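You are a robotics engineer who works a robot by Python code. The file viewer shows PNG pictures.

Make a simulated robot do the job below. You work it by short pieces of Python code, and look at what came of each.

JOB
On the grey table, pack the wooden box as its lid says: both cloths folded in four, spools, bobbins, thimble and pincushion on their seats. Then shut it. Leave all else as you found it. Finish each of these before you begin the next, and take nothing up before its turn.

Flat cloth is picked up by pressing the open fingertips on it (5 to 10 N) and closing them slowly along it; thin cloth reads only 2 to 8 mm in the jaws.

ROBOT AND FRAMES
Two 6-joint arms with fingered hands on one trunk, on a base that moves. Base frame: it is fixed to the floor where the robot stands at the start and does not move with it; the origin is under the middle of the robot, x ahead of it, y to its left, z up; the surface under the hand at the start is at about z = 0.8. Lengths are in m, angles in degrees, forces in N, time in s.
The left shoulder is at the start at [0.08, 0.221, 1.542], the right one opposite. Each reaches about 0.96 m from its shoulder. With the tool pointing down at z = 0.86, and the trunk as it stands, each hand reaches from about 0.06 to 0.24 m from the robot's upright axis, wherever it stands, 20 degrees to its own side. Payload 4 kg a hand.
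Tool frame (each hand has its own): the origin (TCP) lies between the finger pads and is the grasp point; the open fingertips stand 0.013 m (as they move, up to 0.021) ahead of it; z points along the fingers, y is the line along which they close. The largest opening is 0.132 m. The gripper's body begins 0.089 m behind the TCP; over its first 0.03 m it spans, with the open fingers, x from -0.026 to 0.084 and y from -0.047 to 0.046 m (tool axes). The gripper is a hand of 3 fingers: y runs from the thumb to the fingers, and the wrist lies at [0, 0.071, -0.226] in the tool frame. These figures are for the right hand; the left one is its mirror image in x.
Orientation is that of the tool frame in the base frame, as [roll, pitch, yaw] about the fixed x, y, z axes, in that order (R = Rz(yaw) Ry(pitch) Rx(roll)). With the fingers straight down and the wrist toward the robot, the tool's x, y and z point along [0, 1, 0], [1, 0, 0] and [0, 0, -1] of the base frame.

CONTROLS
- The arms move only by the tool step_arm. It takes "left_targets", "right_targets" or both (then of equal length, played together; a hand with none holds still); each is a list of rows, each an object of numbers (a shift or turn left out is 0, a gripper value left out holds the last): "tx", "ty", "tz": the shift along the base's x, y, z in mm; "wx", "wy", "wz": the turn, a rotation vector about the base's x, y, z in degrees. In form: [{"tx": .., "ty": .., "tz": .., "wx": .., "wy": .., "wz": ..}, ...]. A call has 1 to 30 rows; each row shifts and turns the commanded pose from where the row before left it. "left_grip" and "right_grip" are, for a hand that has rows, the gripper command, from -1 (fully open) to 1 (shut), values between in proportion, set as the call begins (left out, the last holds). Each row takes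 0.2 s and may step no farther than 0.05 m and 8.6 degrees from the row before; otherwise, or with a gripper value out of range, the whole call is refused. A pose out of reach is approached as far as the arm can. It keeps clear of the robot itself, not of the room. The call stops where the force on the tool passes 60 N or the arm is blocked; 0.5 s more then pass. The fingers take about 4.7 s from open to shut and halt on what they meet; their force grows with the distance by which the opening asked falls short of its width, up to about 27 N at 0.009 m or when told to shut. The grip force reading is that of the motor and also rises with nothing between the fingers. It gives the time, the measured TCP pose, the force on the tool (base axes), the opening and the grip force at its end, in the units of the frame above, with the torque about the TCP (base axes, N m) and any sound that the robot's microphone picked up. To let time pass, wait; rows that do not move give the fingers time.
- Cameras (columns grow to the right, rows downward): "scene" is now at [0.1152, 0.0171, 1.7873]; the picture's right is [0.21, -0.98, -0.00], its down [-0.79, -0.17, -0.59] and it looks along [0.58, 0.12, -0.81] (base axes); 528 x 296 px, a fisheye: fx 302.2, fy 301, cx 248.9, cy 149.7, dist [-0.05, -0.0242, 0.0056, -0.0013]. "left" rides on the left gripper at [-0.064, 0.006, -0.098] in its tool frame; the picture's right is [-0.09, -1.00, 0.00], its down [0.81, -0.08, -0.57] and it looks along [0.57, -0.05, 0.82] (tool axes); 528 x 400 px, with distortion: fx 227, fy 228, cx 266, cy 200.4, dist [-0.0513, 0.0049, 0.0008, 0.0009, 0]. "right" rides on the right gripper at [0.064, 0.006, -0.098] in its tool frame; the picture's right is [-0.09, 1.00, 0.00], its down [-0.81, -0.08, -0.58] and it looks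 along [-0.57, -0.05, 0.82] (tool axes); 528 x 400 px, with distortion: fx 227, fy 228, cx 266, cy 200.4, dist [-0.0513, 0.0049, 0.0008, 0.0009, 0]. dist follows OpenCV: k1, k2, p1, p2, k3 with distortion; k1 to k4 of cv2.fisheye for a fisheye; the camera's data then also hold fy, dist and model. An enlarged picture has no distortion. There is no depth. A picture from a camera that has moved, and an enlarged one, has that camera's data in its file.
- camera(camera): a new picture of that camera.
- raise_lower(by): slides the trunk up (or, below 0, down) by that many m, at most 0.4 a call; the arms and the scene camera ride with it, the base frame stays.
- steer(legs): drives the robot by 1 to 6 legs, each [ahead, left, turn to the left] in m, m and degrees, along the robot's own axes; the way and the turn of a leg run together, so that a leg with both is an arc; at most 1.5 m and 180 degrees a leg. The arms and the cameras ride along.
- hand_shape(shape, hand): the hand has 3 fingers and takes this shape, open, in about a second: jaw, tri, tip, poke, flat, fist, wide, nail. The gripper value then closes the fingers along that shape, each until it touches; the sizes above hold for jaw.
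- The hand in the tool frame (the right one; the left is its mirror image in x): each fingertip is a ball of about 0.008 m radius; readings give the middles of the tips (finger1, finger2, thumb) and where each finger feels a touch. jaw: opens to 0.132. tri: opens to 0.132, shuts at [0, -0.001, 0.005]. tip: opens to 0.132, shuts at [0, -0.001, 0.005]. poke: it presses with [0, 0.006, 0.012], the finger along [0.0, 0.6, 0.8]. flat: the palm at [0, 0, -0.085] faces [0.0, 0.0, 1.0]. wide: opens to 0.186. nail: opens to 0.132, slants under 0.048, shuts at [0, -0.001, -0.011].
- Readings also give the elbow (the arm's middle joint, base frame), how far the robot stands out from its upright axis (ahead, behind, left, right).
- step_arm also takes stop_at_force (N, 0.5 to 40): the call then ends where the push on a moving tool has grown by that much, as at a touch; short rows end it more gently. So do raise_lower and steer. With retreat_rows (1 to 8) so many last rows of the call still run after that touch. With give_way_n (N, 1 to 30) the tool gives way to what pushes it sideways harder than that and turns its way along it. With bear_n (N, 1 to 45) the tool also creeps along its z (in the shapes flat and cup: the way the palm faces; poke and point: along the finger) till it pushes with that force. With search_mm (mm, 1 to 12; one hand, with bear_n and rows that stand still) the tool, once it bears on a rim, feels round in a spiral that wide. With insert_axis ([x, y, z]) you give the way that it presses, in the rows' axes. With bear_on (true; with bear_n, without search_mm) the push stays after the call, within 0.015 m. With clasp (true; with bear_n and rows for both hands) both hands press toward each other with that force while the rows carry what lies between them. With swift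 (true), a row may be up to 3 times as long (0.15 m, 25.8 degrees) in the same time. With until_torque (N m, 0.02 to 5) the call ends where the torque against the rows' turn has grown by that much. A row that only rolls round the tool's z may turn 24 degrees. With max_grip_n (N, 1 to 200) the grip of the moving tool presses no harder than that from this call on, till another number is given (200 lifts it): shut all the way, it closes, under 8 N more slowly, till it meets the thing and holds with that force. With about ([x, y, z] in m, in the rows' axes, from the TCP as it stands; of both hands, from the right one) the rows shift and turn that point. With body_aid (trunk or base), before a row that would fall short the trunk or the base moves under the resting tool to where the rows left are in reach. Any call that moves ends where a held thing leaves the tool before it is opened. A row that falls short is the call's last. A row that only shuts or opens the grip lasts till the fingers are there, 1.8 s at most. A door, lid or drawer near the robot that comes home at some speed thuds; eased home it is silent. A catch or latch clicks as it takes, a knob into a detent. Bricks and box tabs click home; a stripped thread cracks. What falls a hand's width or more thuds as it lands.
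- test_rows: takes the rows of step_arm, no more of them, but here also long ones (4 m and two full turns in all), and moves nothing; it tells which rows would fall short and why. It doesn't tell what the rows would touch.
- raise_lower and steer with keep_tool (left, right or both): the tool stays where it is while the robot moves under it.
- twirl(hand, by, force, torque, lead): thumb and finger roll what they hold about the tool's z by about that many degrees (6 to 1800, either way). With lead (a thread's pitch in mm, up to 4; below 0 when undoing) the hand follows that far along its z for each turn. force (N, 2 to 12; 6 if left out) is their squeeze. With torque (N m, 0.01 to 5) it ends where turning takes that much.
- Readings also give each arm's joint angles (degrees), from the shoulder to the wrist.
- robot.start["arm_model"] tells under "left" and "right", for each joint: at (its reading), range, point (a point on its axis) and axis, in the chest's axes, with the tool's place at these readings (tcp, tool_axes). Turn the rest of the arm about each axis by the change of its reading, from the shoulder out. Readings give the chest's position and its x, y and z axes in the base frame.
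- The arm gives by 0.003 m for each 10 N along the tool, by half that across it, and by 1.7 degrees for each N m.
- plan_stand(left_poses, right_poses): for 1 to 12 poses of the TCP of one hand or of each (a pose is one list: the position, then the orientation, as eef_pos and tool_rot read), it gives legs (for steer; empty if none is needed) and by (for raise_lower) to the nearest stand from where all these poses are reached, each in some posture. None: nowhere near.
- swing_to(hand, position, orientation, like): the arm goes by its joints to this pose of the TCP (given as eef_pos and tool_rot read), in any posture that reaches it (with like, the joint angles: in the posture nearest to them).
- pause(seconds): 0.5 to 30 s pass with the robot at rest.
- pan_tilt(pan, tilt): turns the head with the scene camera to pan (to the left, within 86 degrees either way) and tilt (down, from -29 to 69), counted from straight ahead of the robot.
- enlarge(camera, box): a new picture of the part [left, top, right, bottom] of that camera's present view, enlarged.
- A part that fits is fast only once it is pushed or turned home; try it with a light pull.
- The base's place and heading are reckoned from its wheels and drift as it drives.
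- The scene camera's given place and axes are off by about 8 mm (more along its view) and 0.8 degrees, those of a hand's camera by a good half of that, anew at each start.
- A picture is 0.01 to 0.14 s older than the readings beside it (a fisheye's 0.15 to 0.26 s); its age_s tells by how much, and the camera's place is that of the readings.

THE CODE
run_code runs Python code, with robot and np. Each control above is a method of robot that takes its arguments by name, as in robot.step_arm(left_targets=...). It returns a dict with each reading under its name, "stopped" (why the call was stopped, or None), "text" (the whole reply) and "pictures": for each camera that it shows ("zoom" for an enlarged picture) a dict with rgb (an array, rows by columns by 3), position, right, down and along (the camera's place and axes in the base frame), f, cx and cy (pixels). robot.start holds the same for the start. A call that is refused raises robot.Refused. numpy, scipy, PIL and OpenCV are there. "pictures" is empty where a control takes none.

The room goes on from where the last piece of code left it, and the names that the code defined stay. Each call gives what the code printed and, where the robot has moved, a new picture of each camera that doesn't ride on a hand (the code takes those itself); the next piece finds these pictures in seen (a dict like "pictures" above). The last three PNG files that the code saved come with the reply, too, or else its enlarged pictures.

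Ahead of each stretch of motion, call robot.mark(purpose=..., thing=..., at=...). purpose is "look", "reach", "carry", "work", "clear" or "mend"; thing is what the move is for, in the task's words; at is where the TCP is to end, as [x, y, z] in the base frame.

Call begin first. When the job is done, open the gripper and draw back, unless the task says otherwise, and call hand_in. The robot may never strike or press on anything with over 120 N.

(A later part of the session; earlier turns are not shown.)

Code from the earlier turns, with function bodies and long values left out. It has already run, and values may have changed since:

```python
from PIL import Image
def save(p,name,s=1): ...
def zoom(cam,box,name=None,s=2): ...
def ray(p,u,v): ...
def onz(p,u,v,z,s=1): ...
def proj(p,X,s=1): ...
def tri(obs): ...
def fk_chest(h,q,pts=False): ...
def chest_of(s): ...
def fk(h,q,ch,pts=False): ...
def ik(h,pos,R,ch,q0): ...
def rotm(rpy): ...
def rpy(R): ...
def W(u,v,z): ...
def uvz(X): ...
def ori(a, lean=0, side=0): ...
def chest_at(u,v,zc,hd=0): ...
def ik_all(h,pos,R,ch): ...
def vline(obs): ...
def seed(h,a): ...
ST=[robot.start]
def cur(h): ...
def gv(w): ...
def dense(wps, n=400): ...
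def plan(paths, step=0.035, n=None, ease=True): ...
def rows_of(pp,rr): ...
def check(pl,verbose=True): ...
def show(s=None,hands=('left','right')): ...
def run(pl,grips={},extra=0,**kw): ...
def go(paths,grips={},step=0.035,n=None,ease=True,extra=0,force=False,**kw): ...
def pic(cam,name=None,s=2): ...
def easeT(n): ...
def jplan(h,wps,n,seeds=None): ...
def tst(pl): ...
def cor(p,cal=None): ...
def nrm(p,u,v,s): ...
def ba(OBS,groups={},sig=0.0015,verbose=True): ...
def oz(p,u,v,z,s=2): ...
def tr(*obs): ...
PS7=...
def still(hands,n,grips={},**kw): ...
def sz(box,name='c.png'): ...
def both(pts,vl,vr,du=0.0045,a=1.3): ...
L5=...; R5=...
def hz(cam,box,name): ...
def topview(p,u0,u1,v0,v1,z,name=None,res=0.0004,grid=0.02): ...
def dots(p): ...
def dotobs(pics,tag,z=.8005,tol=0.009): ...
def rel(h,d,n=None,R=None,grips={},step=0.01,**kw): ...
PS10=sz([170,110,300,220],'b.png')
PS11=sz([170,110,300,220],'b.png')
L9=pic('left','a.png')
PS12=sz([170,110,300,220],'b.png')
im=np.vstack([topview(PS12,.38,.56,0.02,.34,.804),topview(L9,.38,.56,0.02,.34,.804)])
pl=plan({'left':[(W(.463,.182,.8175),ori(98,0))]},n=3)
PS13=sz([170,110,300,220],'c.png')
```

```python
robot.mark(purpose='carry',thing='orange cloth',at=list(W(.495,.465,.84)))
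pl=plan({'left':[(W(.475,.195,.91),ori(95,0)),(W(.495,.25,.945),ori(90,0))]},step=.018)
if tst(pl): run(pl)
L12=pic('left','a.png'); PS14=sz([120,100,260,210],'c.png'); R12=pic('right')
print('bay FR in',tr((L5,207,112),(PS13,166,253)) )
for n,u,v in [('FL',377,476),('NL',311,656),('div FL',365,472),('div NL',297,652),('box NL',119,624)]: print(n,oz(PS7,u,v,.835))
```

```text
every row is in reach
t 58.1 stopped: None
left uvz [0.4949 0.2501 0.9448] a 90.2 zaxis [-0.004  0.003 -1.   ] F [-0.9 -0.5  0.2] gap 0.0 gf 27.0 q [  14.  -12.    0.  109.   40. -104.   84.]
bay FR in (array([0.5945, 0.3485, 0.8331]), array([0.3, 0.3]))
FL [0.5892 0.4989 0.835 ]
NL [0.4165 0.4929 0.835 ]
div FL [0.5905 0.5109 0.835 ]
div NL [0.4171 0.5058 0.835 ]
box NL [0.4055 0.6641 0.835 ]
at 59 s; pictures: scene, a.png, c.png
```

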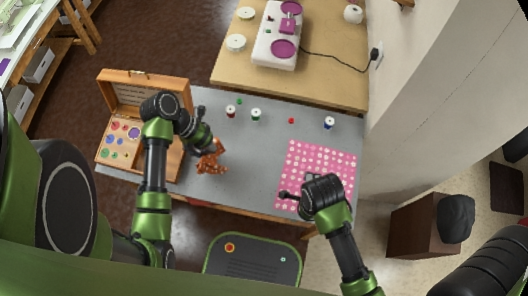

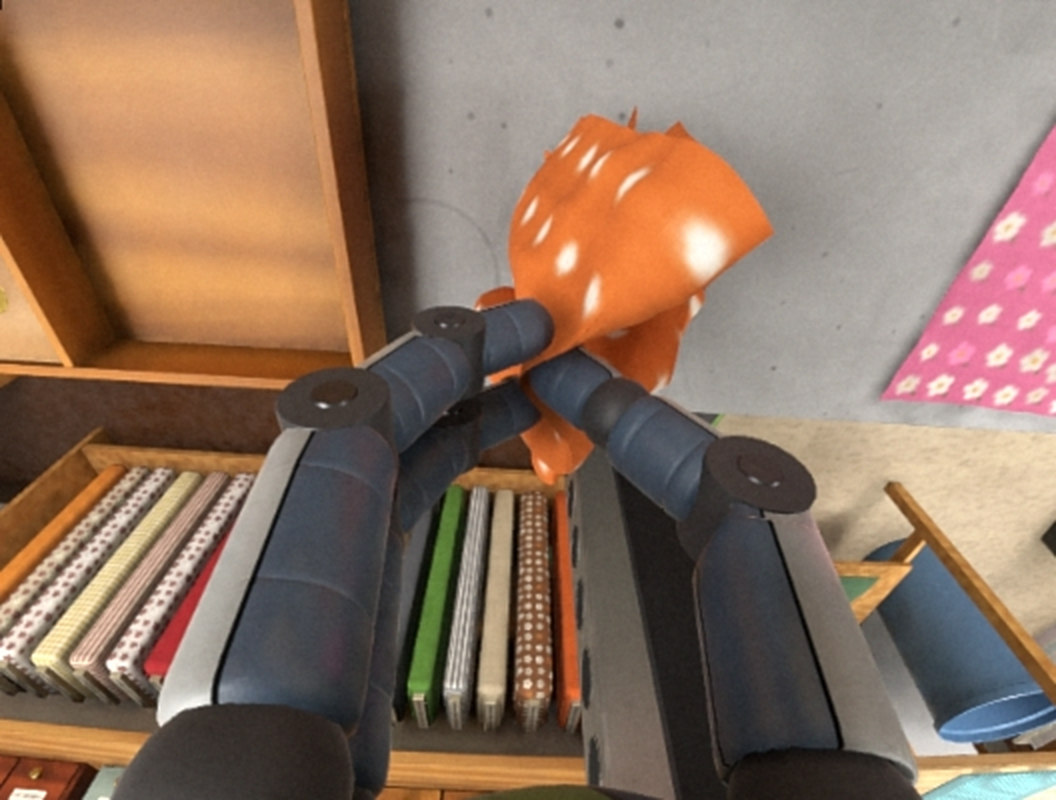

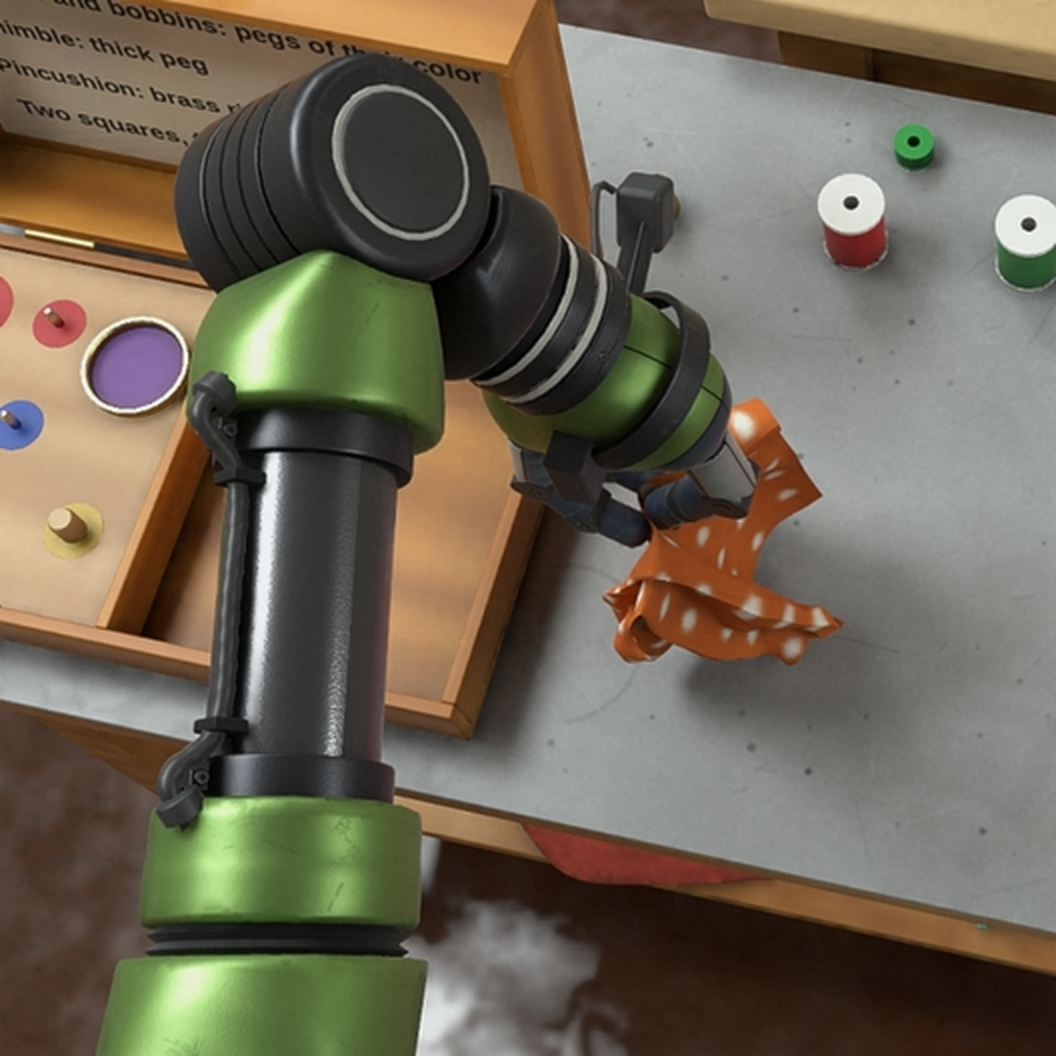

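```python
print(tr((L12,681,121),(PS14,822,495)),tr((L12,774,232),(PS14,760,398)),tr((L12,774,232),(PS14,781,428)))
print(tr((L12,478,300),(PS14,603,598)),tr((L12,553,485),(PS14,645,580)))
for n,u,v in [('NR in',352,366),('NL in',73,364)]: print(n,oz(L12,u,v,.835))
print(oz(PS14,456,705,.835),oz(PS14,122,629,.835),oz(PS14,440,702,.835))
pts=[(.30,.928,0),(.335,.908,5),(.375,.878,12),(.43,.852,20),(.472,.838,25)]
pl=plan({'left':[(W(.497,v,z),ori(89,le)) for v,z,le in pts]},step=.014); check(pl); tst(pl)
```

```text
(array([0.5509, 0.2012, 0.8432]), array([0.4, 0.4])) (array([0.5414, 0.2155, 0.9661]), array([1., 1.])) (array([0.5374, 0.2068, 0.9493]), array([0.5, 0.5]))
(array([0.4758, 0.2787, 0.8575]), array([2.8, 2.8])) (array([0.4606, 0.2433, 0.9486]), array([0.8, 0.8]))
NR in [0.4234 0.3458 0.835 ]
NL in [0.4116 0.5084 0.835 ]
[0.4175 0.3373 0.835 ] [0.4164 0.4987 0.835 ] [0.4171 0.3448 0.835 ]
left n 24 max err 6.0 qmin [  14.  -11.    0.   12.   34. -115.   28.] qmax [  52.   37.    0.  108.   41. -104.   84.]
left hand would fall short: row 15, 17, 19 (row 15: joint 5 at its end (1 is at the shoulder); short by 0.007 m and 1.0 degrees; another posture of the arm reaches the last pose; with body_aid the robot looks for a place from which the rows are in reach)
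at 59 s; pictures: scene
```

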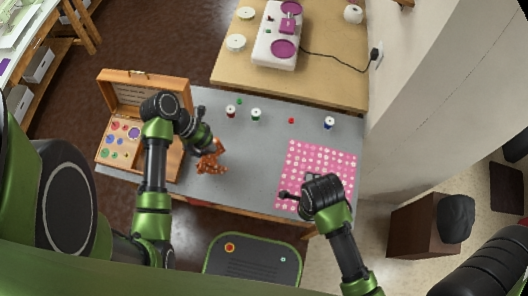

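```python
for pts in ([(.295,.918,0,2),(.335,.898,2,4),(.375,.873,5,4),(.43,.852,10,2),(.472,.838,12,0)],[(.295,.918,0,0),(.335,.898,0,0),(.375,.873,0,0),(.43,.852,5,0),(.472,.838,10,0)]):
    pl=plan({'left':[(W(.497,v,z),ori(90,le,sd)) for v,z,le,sd in pts]},step=.014); check(pl); tst(pl)
```

```text
left n 23 max err 0.0 qmin [  14.  -11.    0.   53.   34. -112.   42.] qmax [  49.   17.    0.  108.   40. -104.   84.]
every row is in reach
left n 23 max err 0.0 qmin [  14.  -11.    0.   56.   33. -110.   42.] qmax [  48.   15.    0.  108.   40. -104.   84.]
every row is in reach
at 59 s; pictures: scene
```

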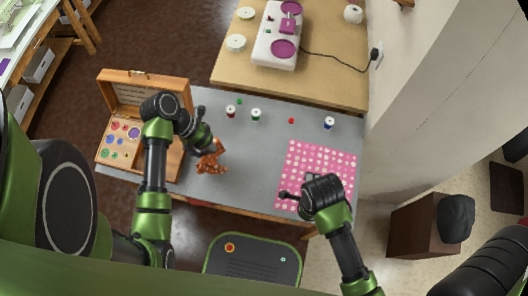

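```python
pts=[(.295,.918,0,0),(.335,.898,0,0),(.385,.868,1,0)]
pl=plan({'left':[(W(.497,v,z),ori(90,le,sd)) for v,z,le,sd in pts]},step=.013); run(pl)
L13=pic('left','a.png'); PS14=sz([120,100,260,210],'c.png')
```

```text
t 62.5 stopped: None
left uvz [0.4975 0.3856 0.8676] a 89.8 zaxis [ 0.003 -0.016 -1.   ] F [-0.5 -1.  -0.1] gap 0.0 gf 26.8 q [  36.   -2.    0.   86.   34. -108.   57.]
at 62 s; pictures: scene, a.png, c.png
```

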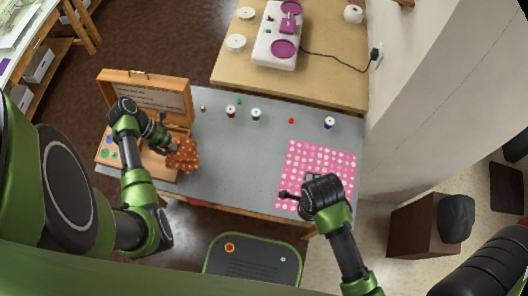

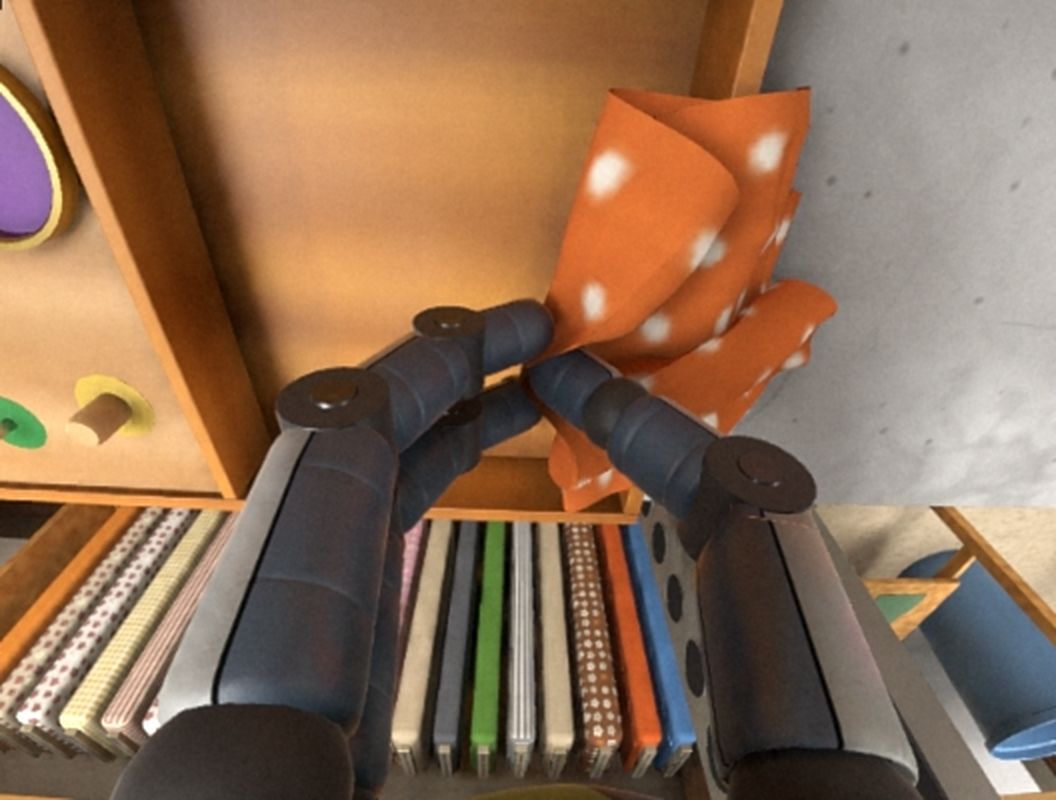

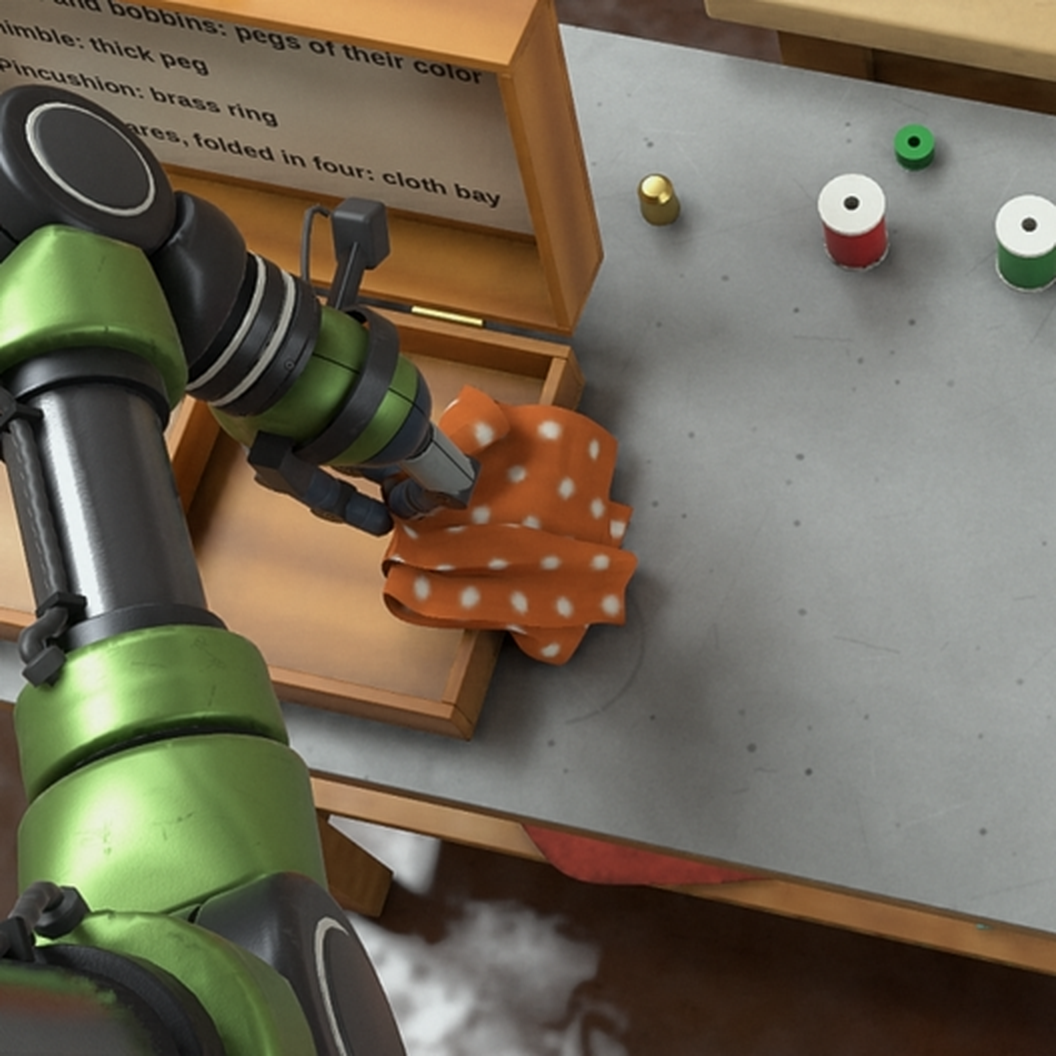

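```python
pts=[(.43,.85,5,0),(.474,.836,10,0)]
pl=plan({'left':[(W(.497,v,z),ori(90,le,sd)) for v,z,le,sd in pts]},step=.013); run(pl)
L13=pic('left','a.png'); PS14=sz([120,100,260,210],'c.png')
```

```text
t 65.1 stopped: None
left uvz [0.4969 0.4733 0.8367] a 90.0 zaxis [-0.    -0.175 -0.985] F [-1.4 -3.9  1.1] gap 0.0 gf 27.1 q [  49.   15.    0.   57.   33. -110.   42.]
left_touch [[-0.0107, 0.0323, -0.0091], [0.0122, 0.0317, -0.0099], None]
at 65 s; pictures: scene, a.png, c.png
```

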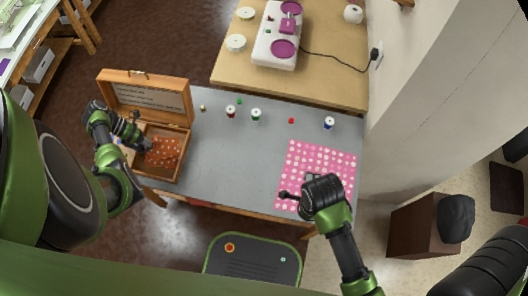

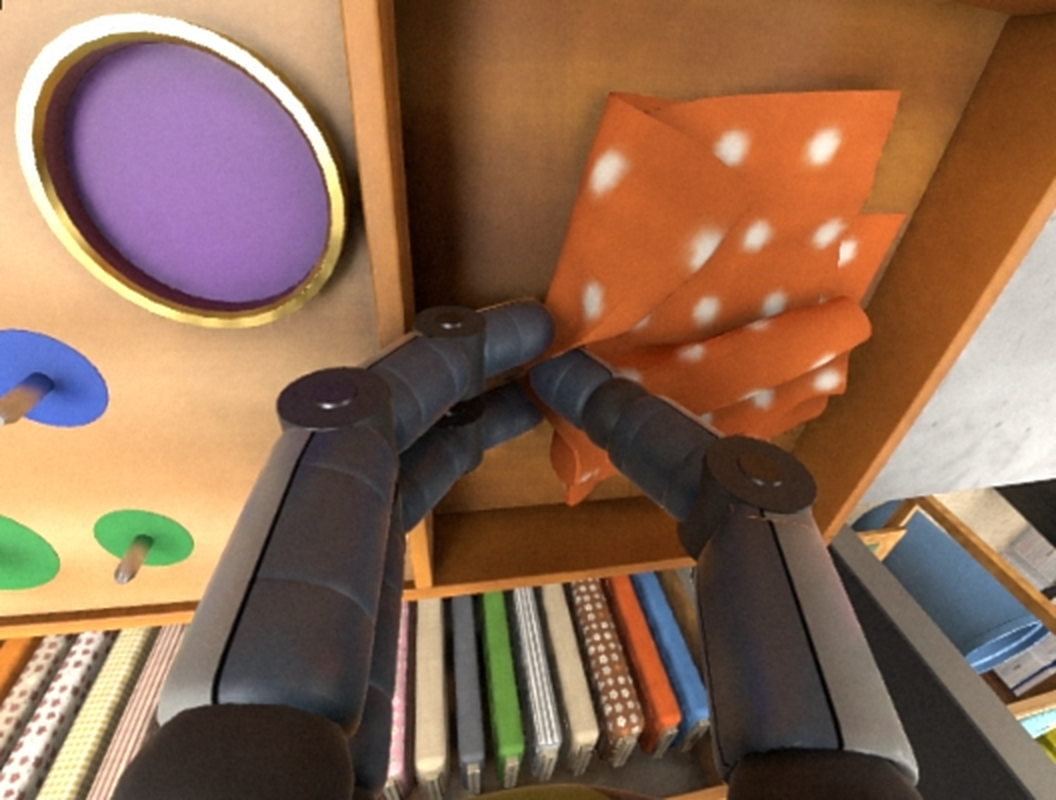

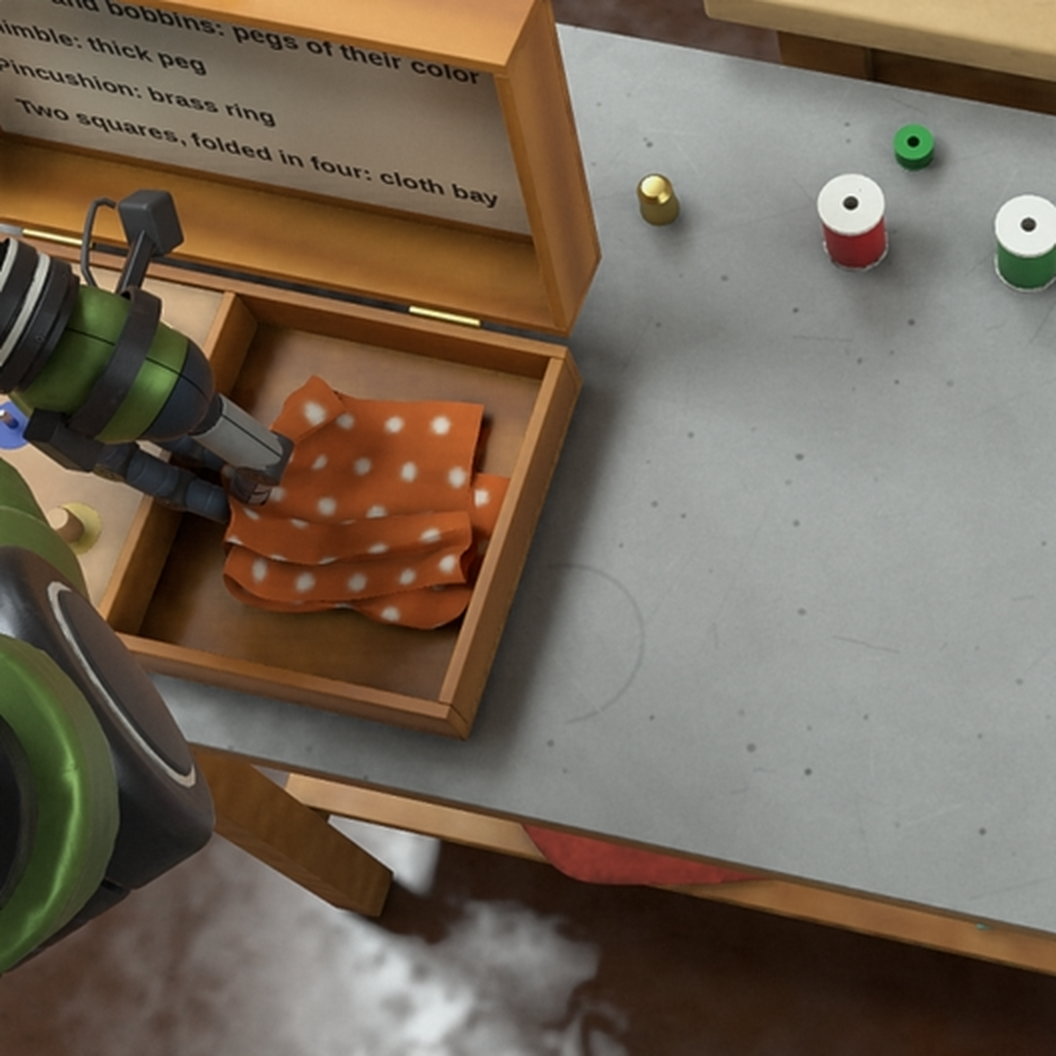

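```python
robot.mark(purpose='clear',thing='orange cloth',at=list(W(.49,.44,.93)))
rel('left',[0,-.005,.006],n=2)
rel('left',[0,0,.005],n=4,grips={'left':gv(.018)})
pl=plan({'left':[(W(.497,.474,.875),ori(90,6)),(W(.49,.43,.91),ori(90,-5))]},step=.02)
if tst(pl): run(pl)
L14=pic('left','a.png'); PS15=sz([130,120,200,185],'c.png')
```

```text
t 65.9 stopped: None
left uvz [0.497  0.4695 0.8415] a 90.0 zaxis [ 0.002 -0.177 -0.984] F [-0.9 -0.8  0. ] gap 0.0 gf 27.1 q [  48.   14.    0.   59.   33. -111.   43.]
t 67.6 stopped: None
left uvz [0.4971 0.4695 0.8462] a 90.0 zaxis [ 0.002 -0.175 -0.985] F [-0.4 -1.4  0.2] gap 0.0185 gf 0.1 q [  48.   14.    0.   61.   33. -112.   44.]
every row is in reach
t 69.5 stopped: None
left uvz [0.4892 0.4297 0.9113] a 90.0 zaxis [-0.002  0.085 -0.996] F [-0.9 -0.2 -0.1] gap 0.0182 gf 0.1 q [  39.   -2.    0.   94.   29. -114.   58.]
at 70 s; pictures: scene, a.png, c.png
```

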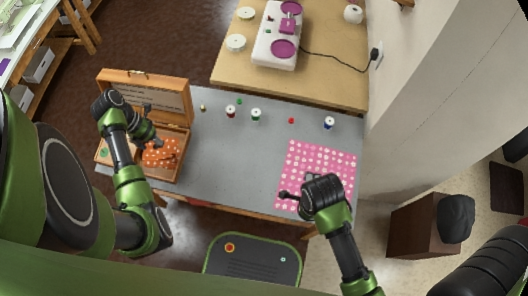

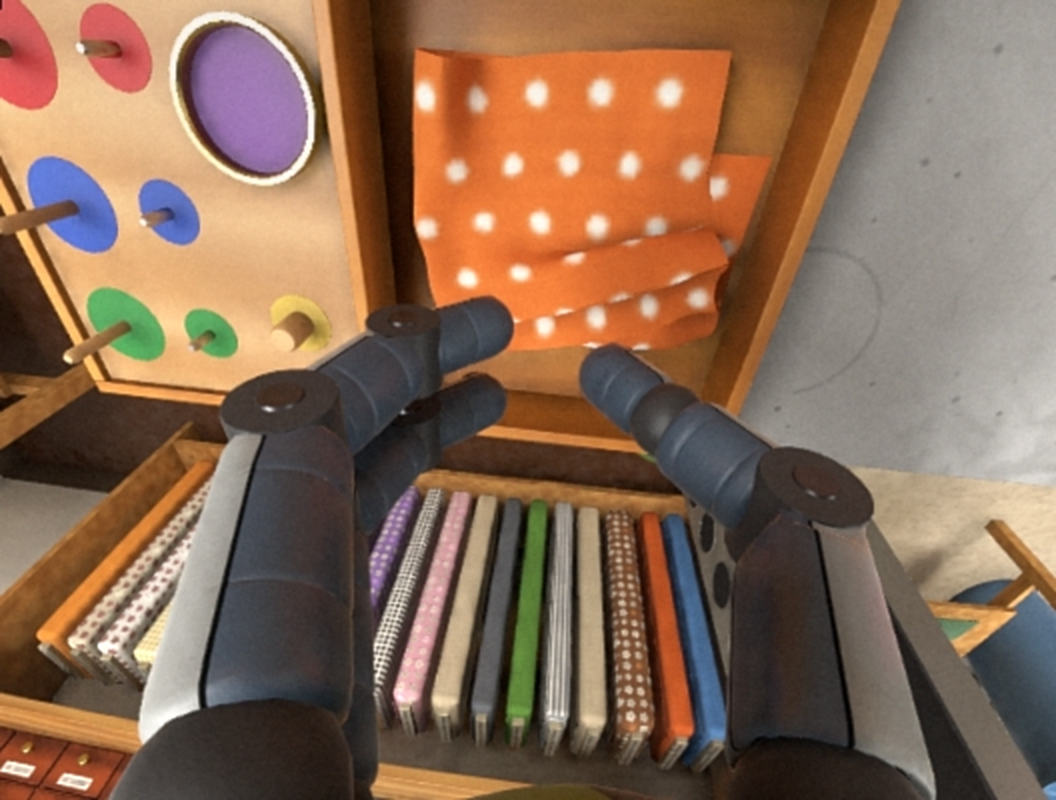

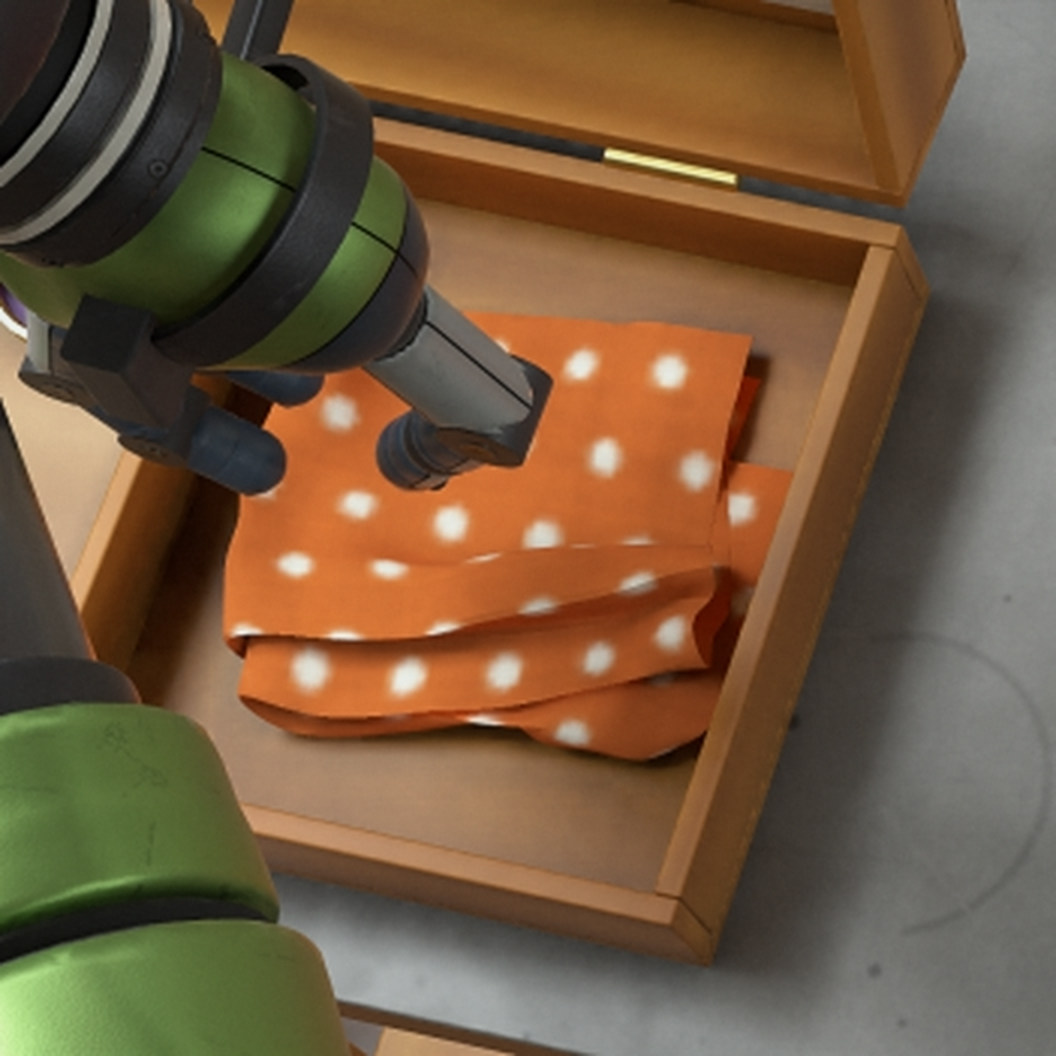

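```python
A4=hz('left',[190,10,410,190],'a.png')
im=np.hstack([topview(A4,.40,.61,.33,.52,.812,res=.00035),topview(PS15,.40,.61,.33,.52,.812,res=.00035)]); Image.fromarray(im).save('c.png')
print('top corner',tr((L14,731,50),(PS15,753,337)))
print('roll',tr((L14,712,228),(PS15,710,546)),tr((L14,728,262),(PS15,722,567)))
print('dots',tr((L14,669,92),(PS15,669,371)),tr((L14,629,163),(PS15,604,456)),tr((L14,718,185),(PS15,741,508)),tr((L14,698,298),(PS15,670,633)),tr((L14,596,317),(PS15,504,670)),tr((L14,545,325),(PS15,407,677)))
```

```text
top corner (array([0.5686, 0.3789, 0.814 ]), array([0.5, 0.5]))
roll (array([0.5099, 0.3697, 0.8179]), array([0.1, 0.1])) (array([0.5011, 0.3621, 0.8282]), array([1.4, 1.4]))
dots (array([0.5542, 0.397 , 0.8146]), array([0.6, 0.6])) (array([0.5291, 0.4065, 0.8118]), array([0.2, 0.2])) (array([0.5246, 0.369 , 0.8078]), array([0.3, 0.3])) (array([0.4831, 0.3693, 0.8255]), array([0.2, 0.2])) (array([0.4662, 0.4094, 0.8186]), array([0.4, 0.4])) (array([0.459 , 0.4322, 0.8184]), array([0.1, 0.1]))
at 70 s; pictures: a.png, c.png
```

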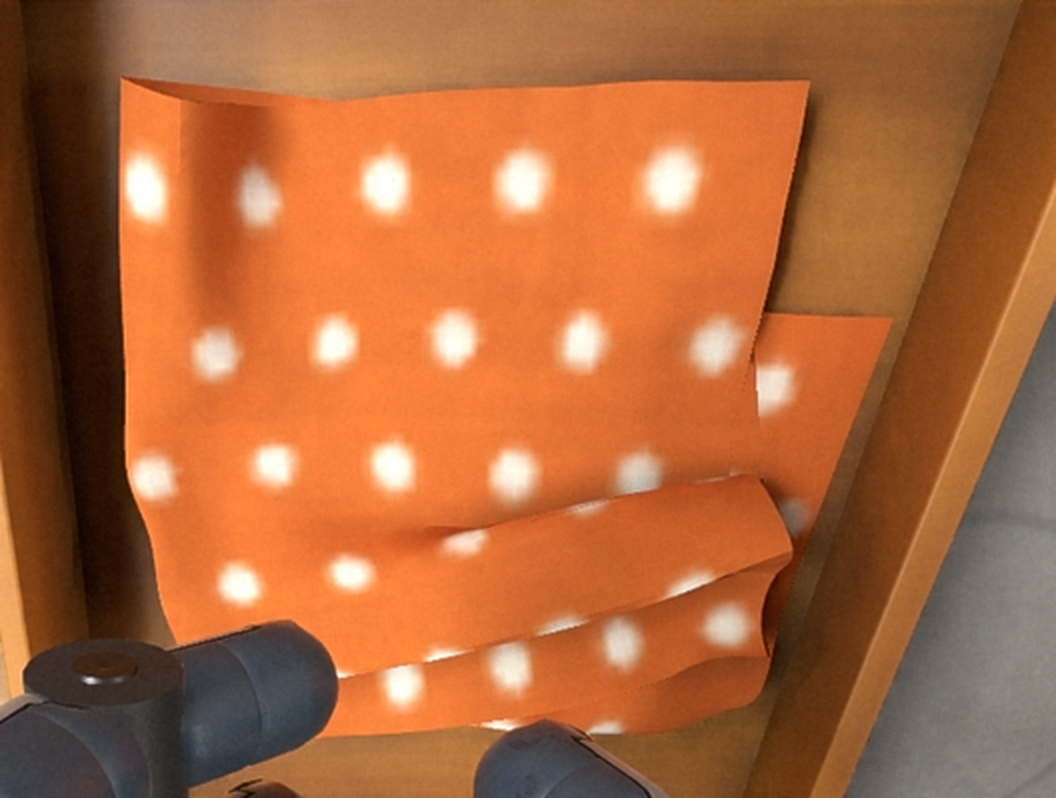

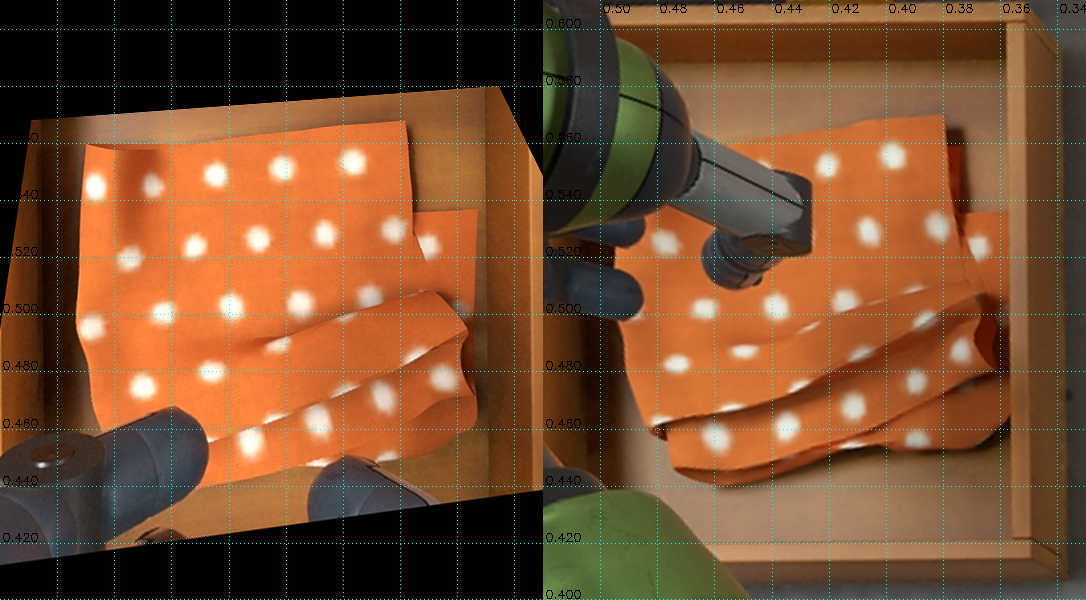

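```python
PS16=sz([270,130,375,235],'c.png')
print('NL',oz(R5,135,86,.8035),'FL',oz(R5,659,69,.8035))
_=topview(PS16,.36,.70,-.28,.05,.8035,'b.png')
ch=chest_of(ST[-1])
for h,v in (('left',-.023),('right',-.211)):
    for u,z,le in [(.53,.815,0),(.50,.935,-38),(.40,.93,-42),(.355,.885,-38),(.38,.86,-30),(.45,.835,-15),(.53,.822,0)]:
        q,e=ik(h,W(u,v,z),ori(0,le),ch,seed(h,0)); print(h,u,z,np.round(q),round(e,1))
```

```text
NL [0.4091 0.015  0.8035] FL [0.6599 0.0079 0.8035]
left 0.53 0.815 [ -34.   24.    0.   41.   21. -100.   31.] 0.0
left 0.5 0.935 [-51.  -5.   0. 100.   2. -96.  51.] 0.0
left 0.4 0.93 [-69. -14.   0. 106.  -2. -92.  69.] 0.0
left 0.355 0.885 [-75. -15.   0. 101.   2. -86.  75.] 0.0
left 0.38 0.86 [-64. -11.   0.  95.   9. -88.  63.] 0.0
left 0.45 0.835 [-46.   1.   0.  79.  18. -98.  45.] 0.0
left 0.53 0.822 [ -34.   23.    0.   44.   21. -102.   32.] 0.0
right 0.53 0.815 [   2.    7.    0.   66.   -2. -113.   -2.] 0.0
right 0.5 0.935 [  4. -25.   0. 116.  -0. -93.  -4.] 0.0
right 0.4 0.93 [  9. -43.   0. 123.   0. -78.  -9.] 0.0
right 0.355 0.885 [ 13. -45.   0. 117.  -0. -74. -12.] 0.0
right 0.38 0.86 [  7. -36.   0. 111.  -1. -85.  -7.] 0.0
right 0.45 0.835 [   4.  -16.    0.   96.   -1. -104.   -3.] 0.0
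right 0.53 0.822 [   2.    7.    0.   68.   -2. -115.   -2.] 0.0
at 70 s; pictures: c.png, b.png
```

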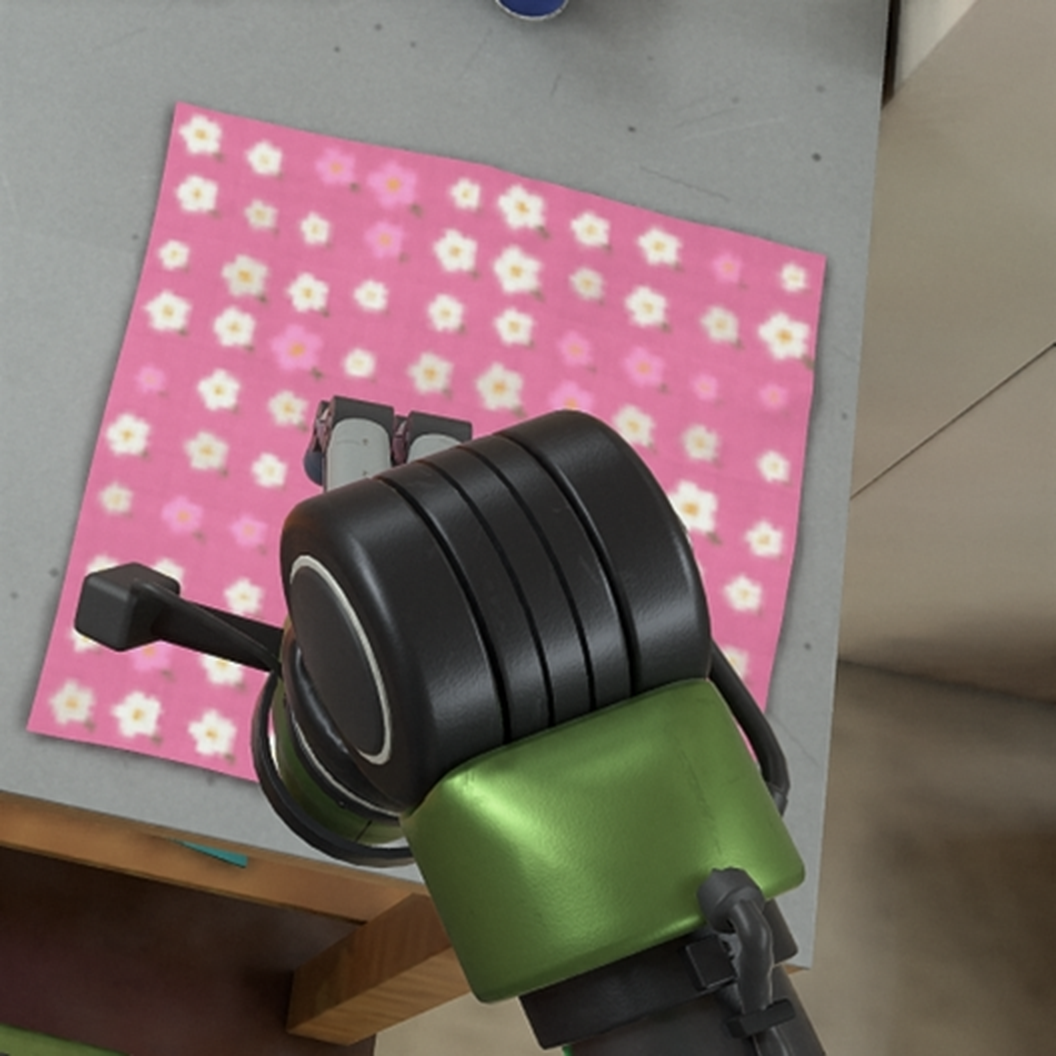

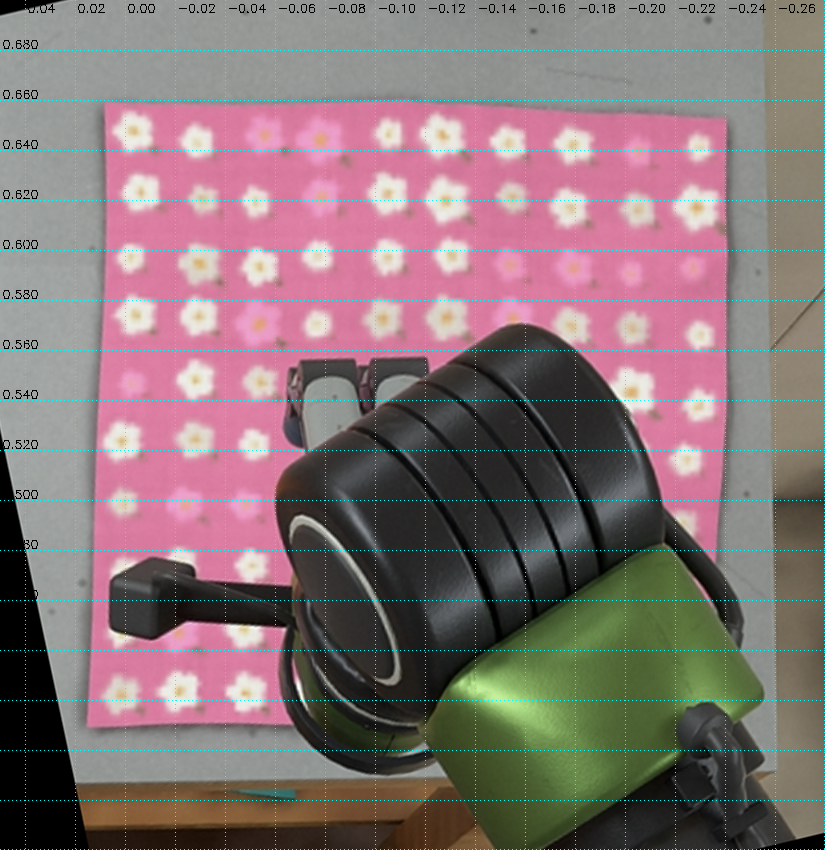

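```python
paths={'left':[(W(.50,.28,.925),ori(55,-15)),(W(.52,.10,.90),ori(15,-15)),(W(.533,-.012,.845),ori(0,-6)),(W(.5346,-.019,.819),ori(-1.6,0))],
'right':[(W(.49,-.14,.92),ori(0,-34)),(W(.51,-.195,.885),ori(-1,-24)),(W(.527,-.207,.84),ori(-1.6,-8)),(W(.5294,-.207,.819),ori(-1.6,0))]}
pl=plan(paths,step=0.032); check(pl)
if tst(pl):
    robot.mark(purpose='reach',thing='pink cloth',at=list(W(.5346,-.019,.815)))
    run(pl,{'left':gv(.034),'right':gv(.034)})
    L15=pic('left','a.png'); R15=pic('right','b.png')
```

```text
left n 24 max err 0.0 qmin [ -34.  -11.    0.   42.   16. -114.   29.] qmax [  39.   24.    0.  106.   29. -101.   58.]
right n 24 max err 0.0 qmin [ -33.  -24.    0.   67.   -0. -114.   -0.] qmax [  2.   7.   0. 115.   2. -94.  31.]
every row is in reach
t 75.5 stopped: None
left uvz [ 0.5343 -0.0193  0.8187] a -1.5 zaxis [-0.003  0.002 -1.   ] F [-0.9 -0.6  1. ] gap 0.0333 gf 0.0 q [ -34.   23.    0.   45.   20. -102.   30.]
right uvz [ 0.5299 -0.2083  0.8193] a -1.5 zaxis [ 0.002  0.002 -1.   ] F [-0.1 -0.6  0. ] gap 0.034 gf 0.1 q [   2.    6.    0.   69.   -0. -115.   -1.]
at 76 s; pictures: scene, a.png, b.png
```

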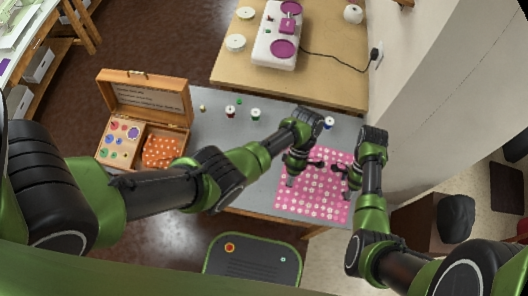

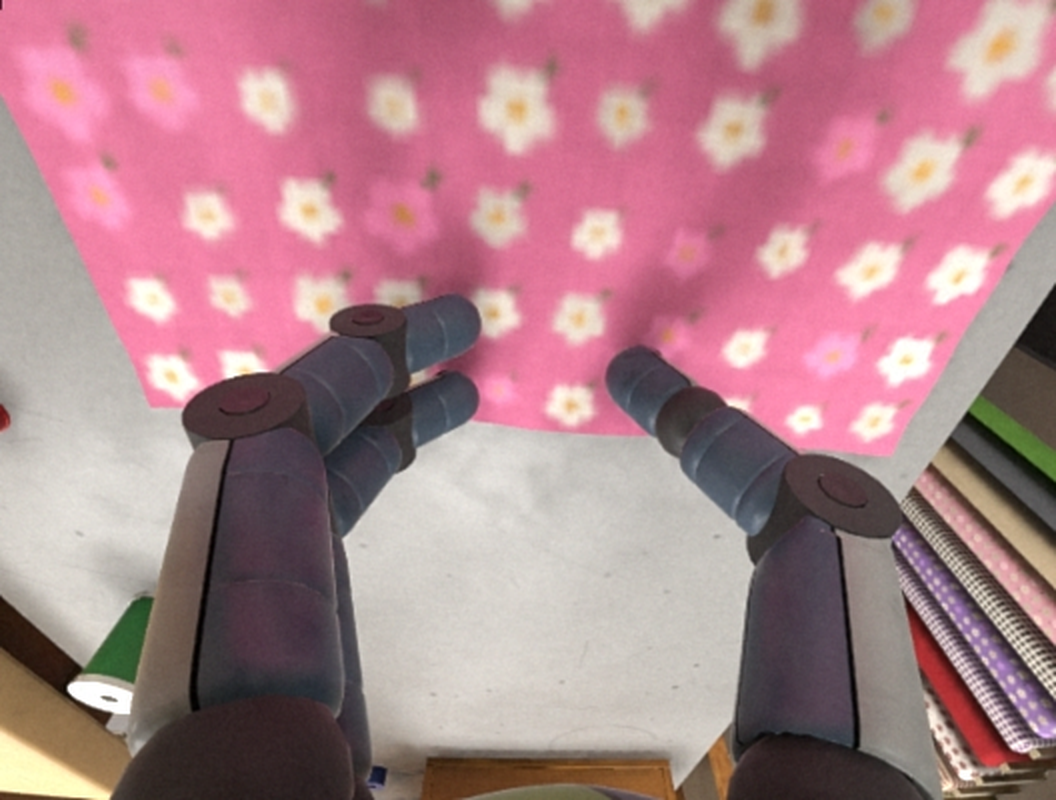

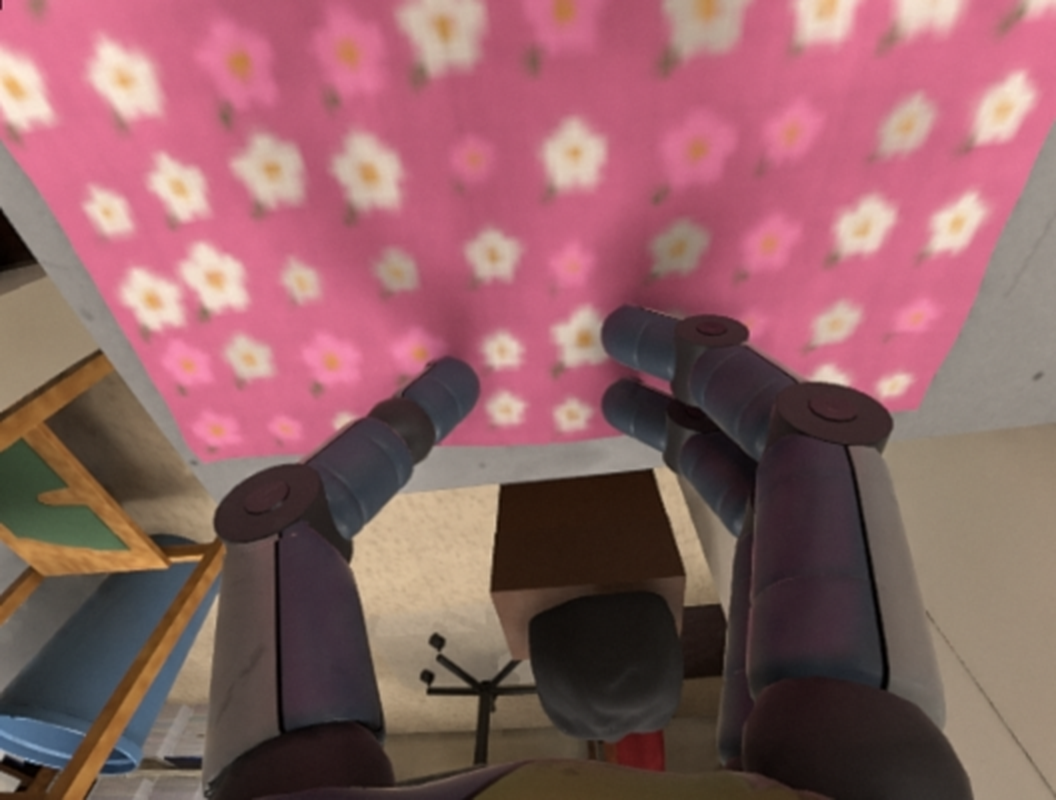

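```python
B1=hz('left',[150,350,270,400],'c.png')
print(oz(L15,379,777,.806), oz(L15,150,406,.8035),oz(L15,893,457,.8035),oz(R15,197,461,.8035),oz(R15,920,408,.8035))
robot.mark(purpose='work',thing='pink cloth',at=list(W(.535,-.019,.86)))
still(('left','right'),5,bear_n=7)
still(('left','right'),7,{'left':1,'right':1},bear_n=7)
def both2(pts,dv=0,a=-1.6):
    return {'left':[(W(u+.0026,v+.094,z),ori(a,le)) for u,v,z,le in pts],'right':[(W(u-.0026,v-.094,z),ori(a,le)) for u,v,z,le in pts]}
pl=plan(both2([(.532,-.113,.825,-4),(.532,-.11,.86,-18)]),step=.018)
if tst(pl): run(pl)
L15=pic('left','a.png'); R15=pic('right','b.png')
```

```text
[0.6392 0.3749 0.806 ] [0.6586 0.007  0.8035] [0.4084 0.0154 0.8035] [ 0.4004 -0.2331  0.8035] [ 0.6534 -0.2412  0.8035]
t 77.2 stopped: None
left uvz [ 0.5354 -0.0188  0.8145] a -1.4 zaxis [-0.  0. -1.] F [-0.5 -0.   8.6] gap 0.034 gf 0.1 q [ -34.   24.    0.   42.   20. -101.   30.]
right uvz [ 0.5297 -0.208   0.8145] a -1.5 zaxis [ 0.004  0.002 -1.   ] F [-0.2 -0.2  8.2] gap 0.0345 gf 0.0 q [   2.    6.    0.   68.   -0. -114.   -1.]
left_touch [None, None, [0.0004, -0.0278, 0.015]]
right_touch [None, None, [-0.001, -0.0282, 0.0137]]
t 80.8 stopped: None
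left uvz [ 0.5355 -0.0196  0.8141] a -1.4 zaxis [-0.002 -0.002 -1.   ] F [-0.5 -2.7  6.7] gap 0.0 gf 27.3 q [ -34.   24.    0.   42.   20. -101.   29.]
right uvz [ 0.5297 -0.2082  0.8149] a -1.5 zaxis [ 0.002  0.002 -1.   ] F [0.3 0.3 7.1] gap 0.0 gf 26.7 q [   2.    6.    0.   68.   -0. -114.   -1.]
every row is in reach
t 82.9 stopped: None
left uvz [ 0.5343 -0.0151  0.8577] a -1.5 zaxis [ 0.309 -0.012 -0.951] F [ 0.2 -0.5 -0.1] gap 0.0 gf 4.1 q [ -39.    7.    0.   76.   13. -100.   37.]
right uvz [ 0.5293 -0.2042  0.8572] a -1.6 zaxis [ 0.305 -0.012 -0.952] F [ 0.  -0.3  0. ] gap 0.0 gf 26.7 q [   2.   -8.    0.   92.    0. -107.    0.]
at 83 s; pictures: scene, c.png, a.png, b.png
```

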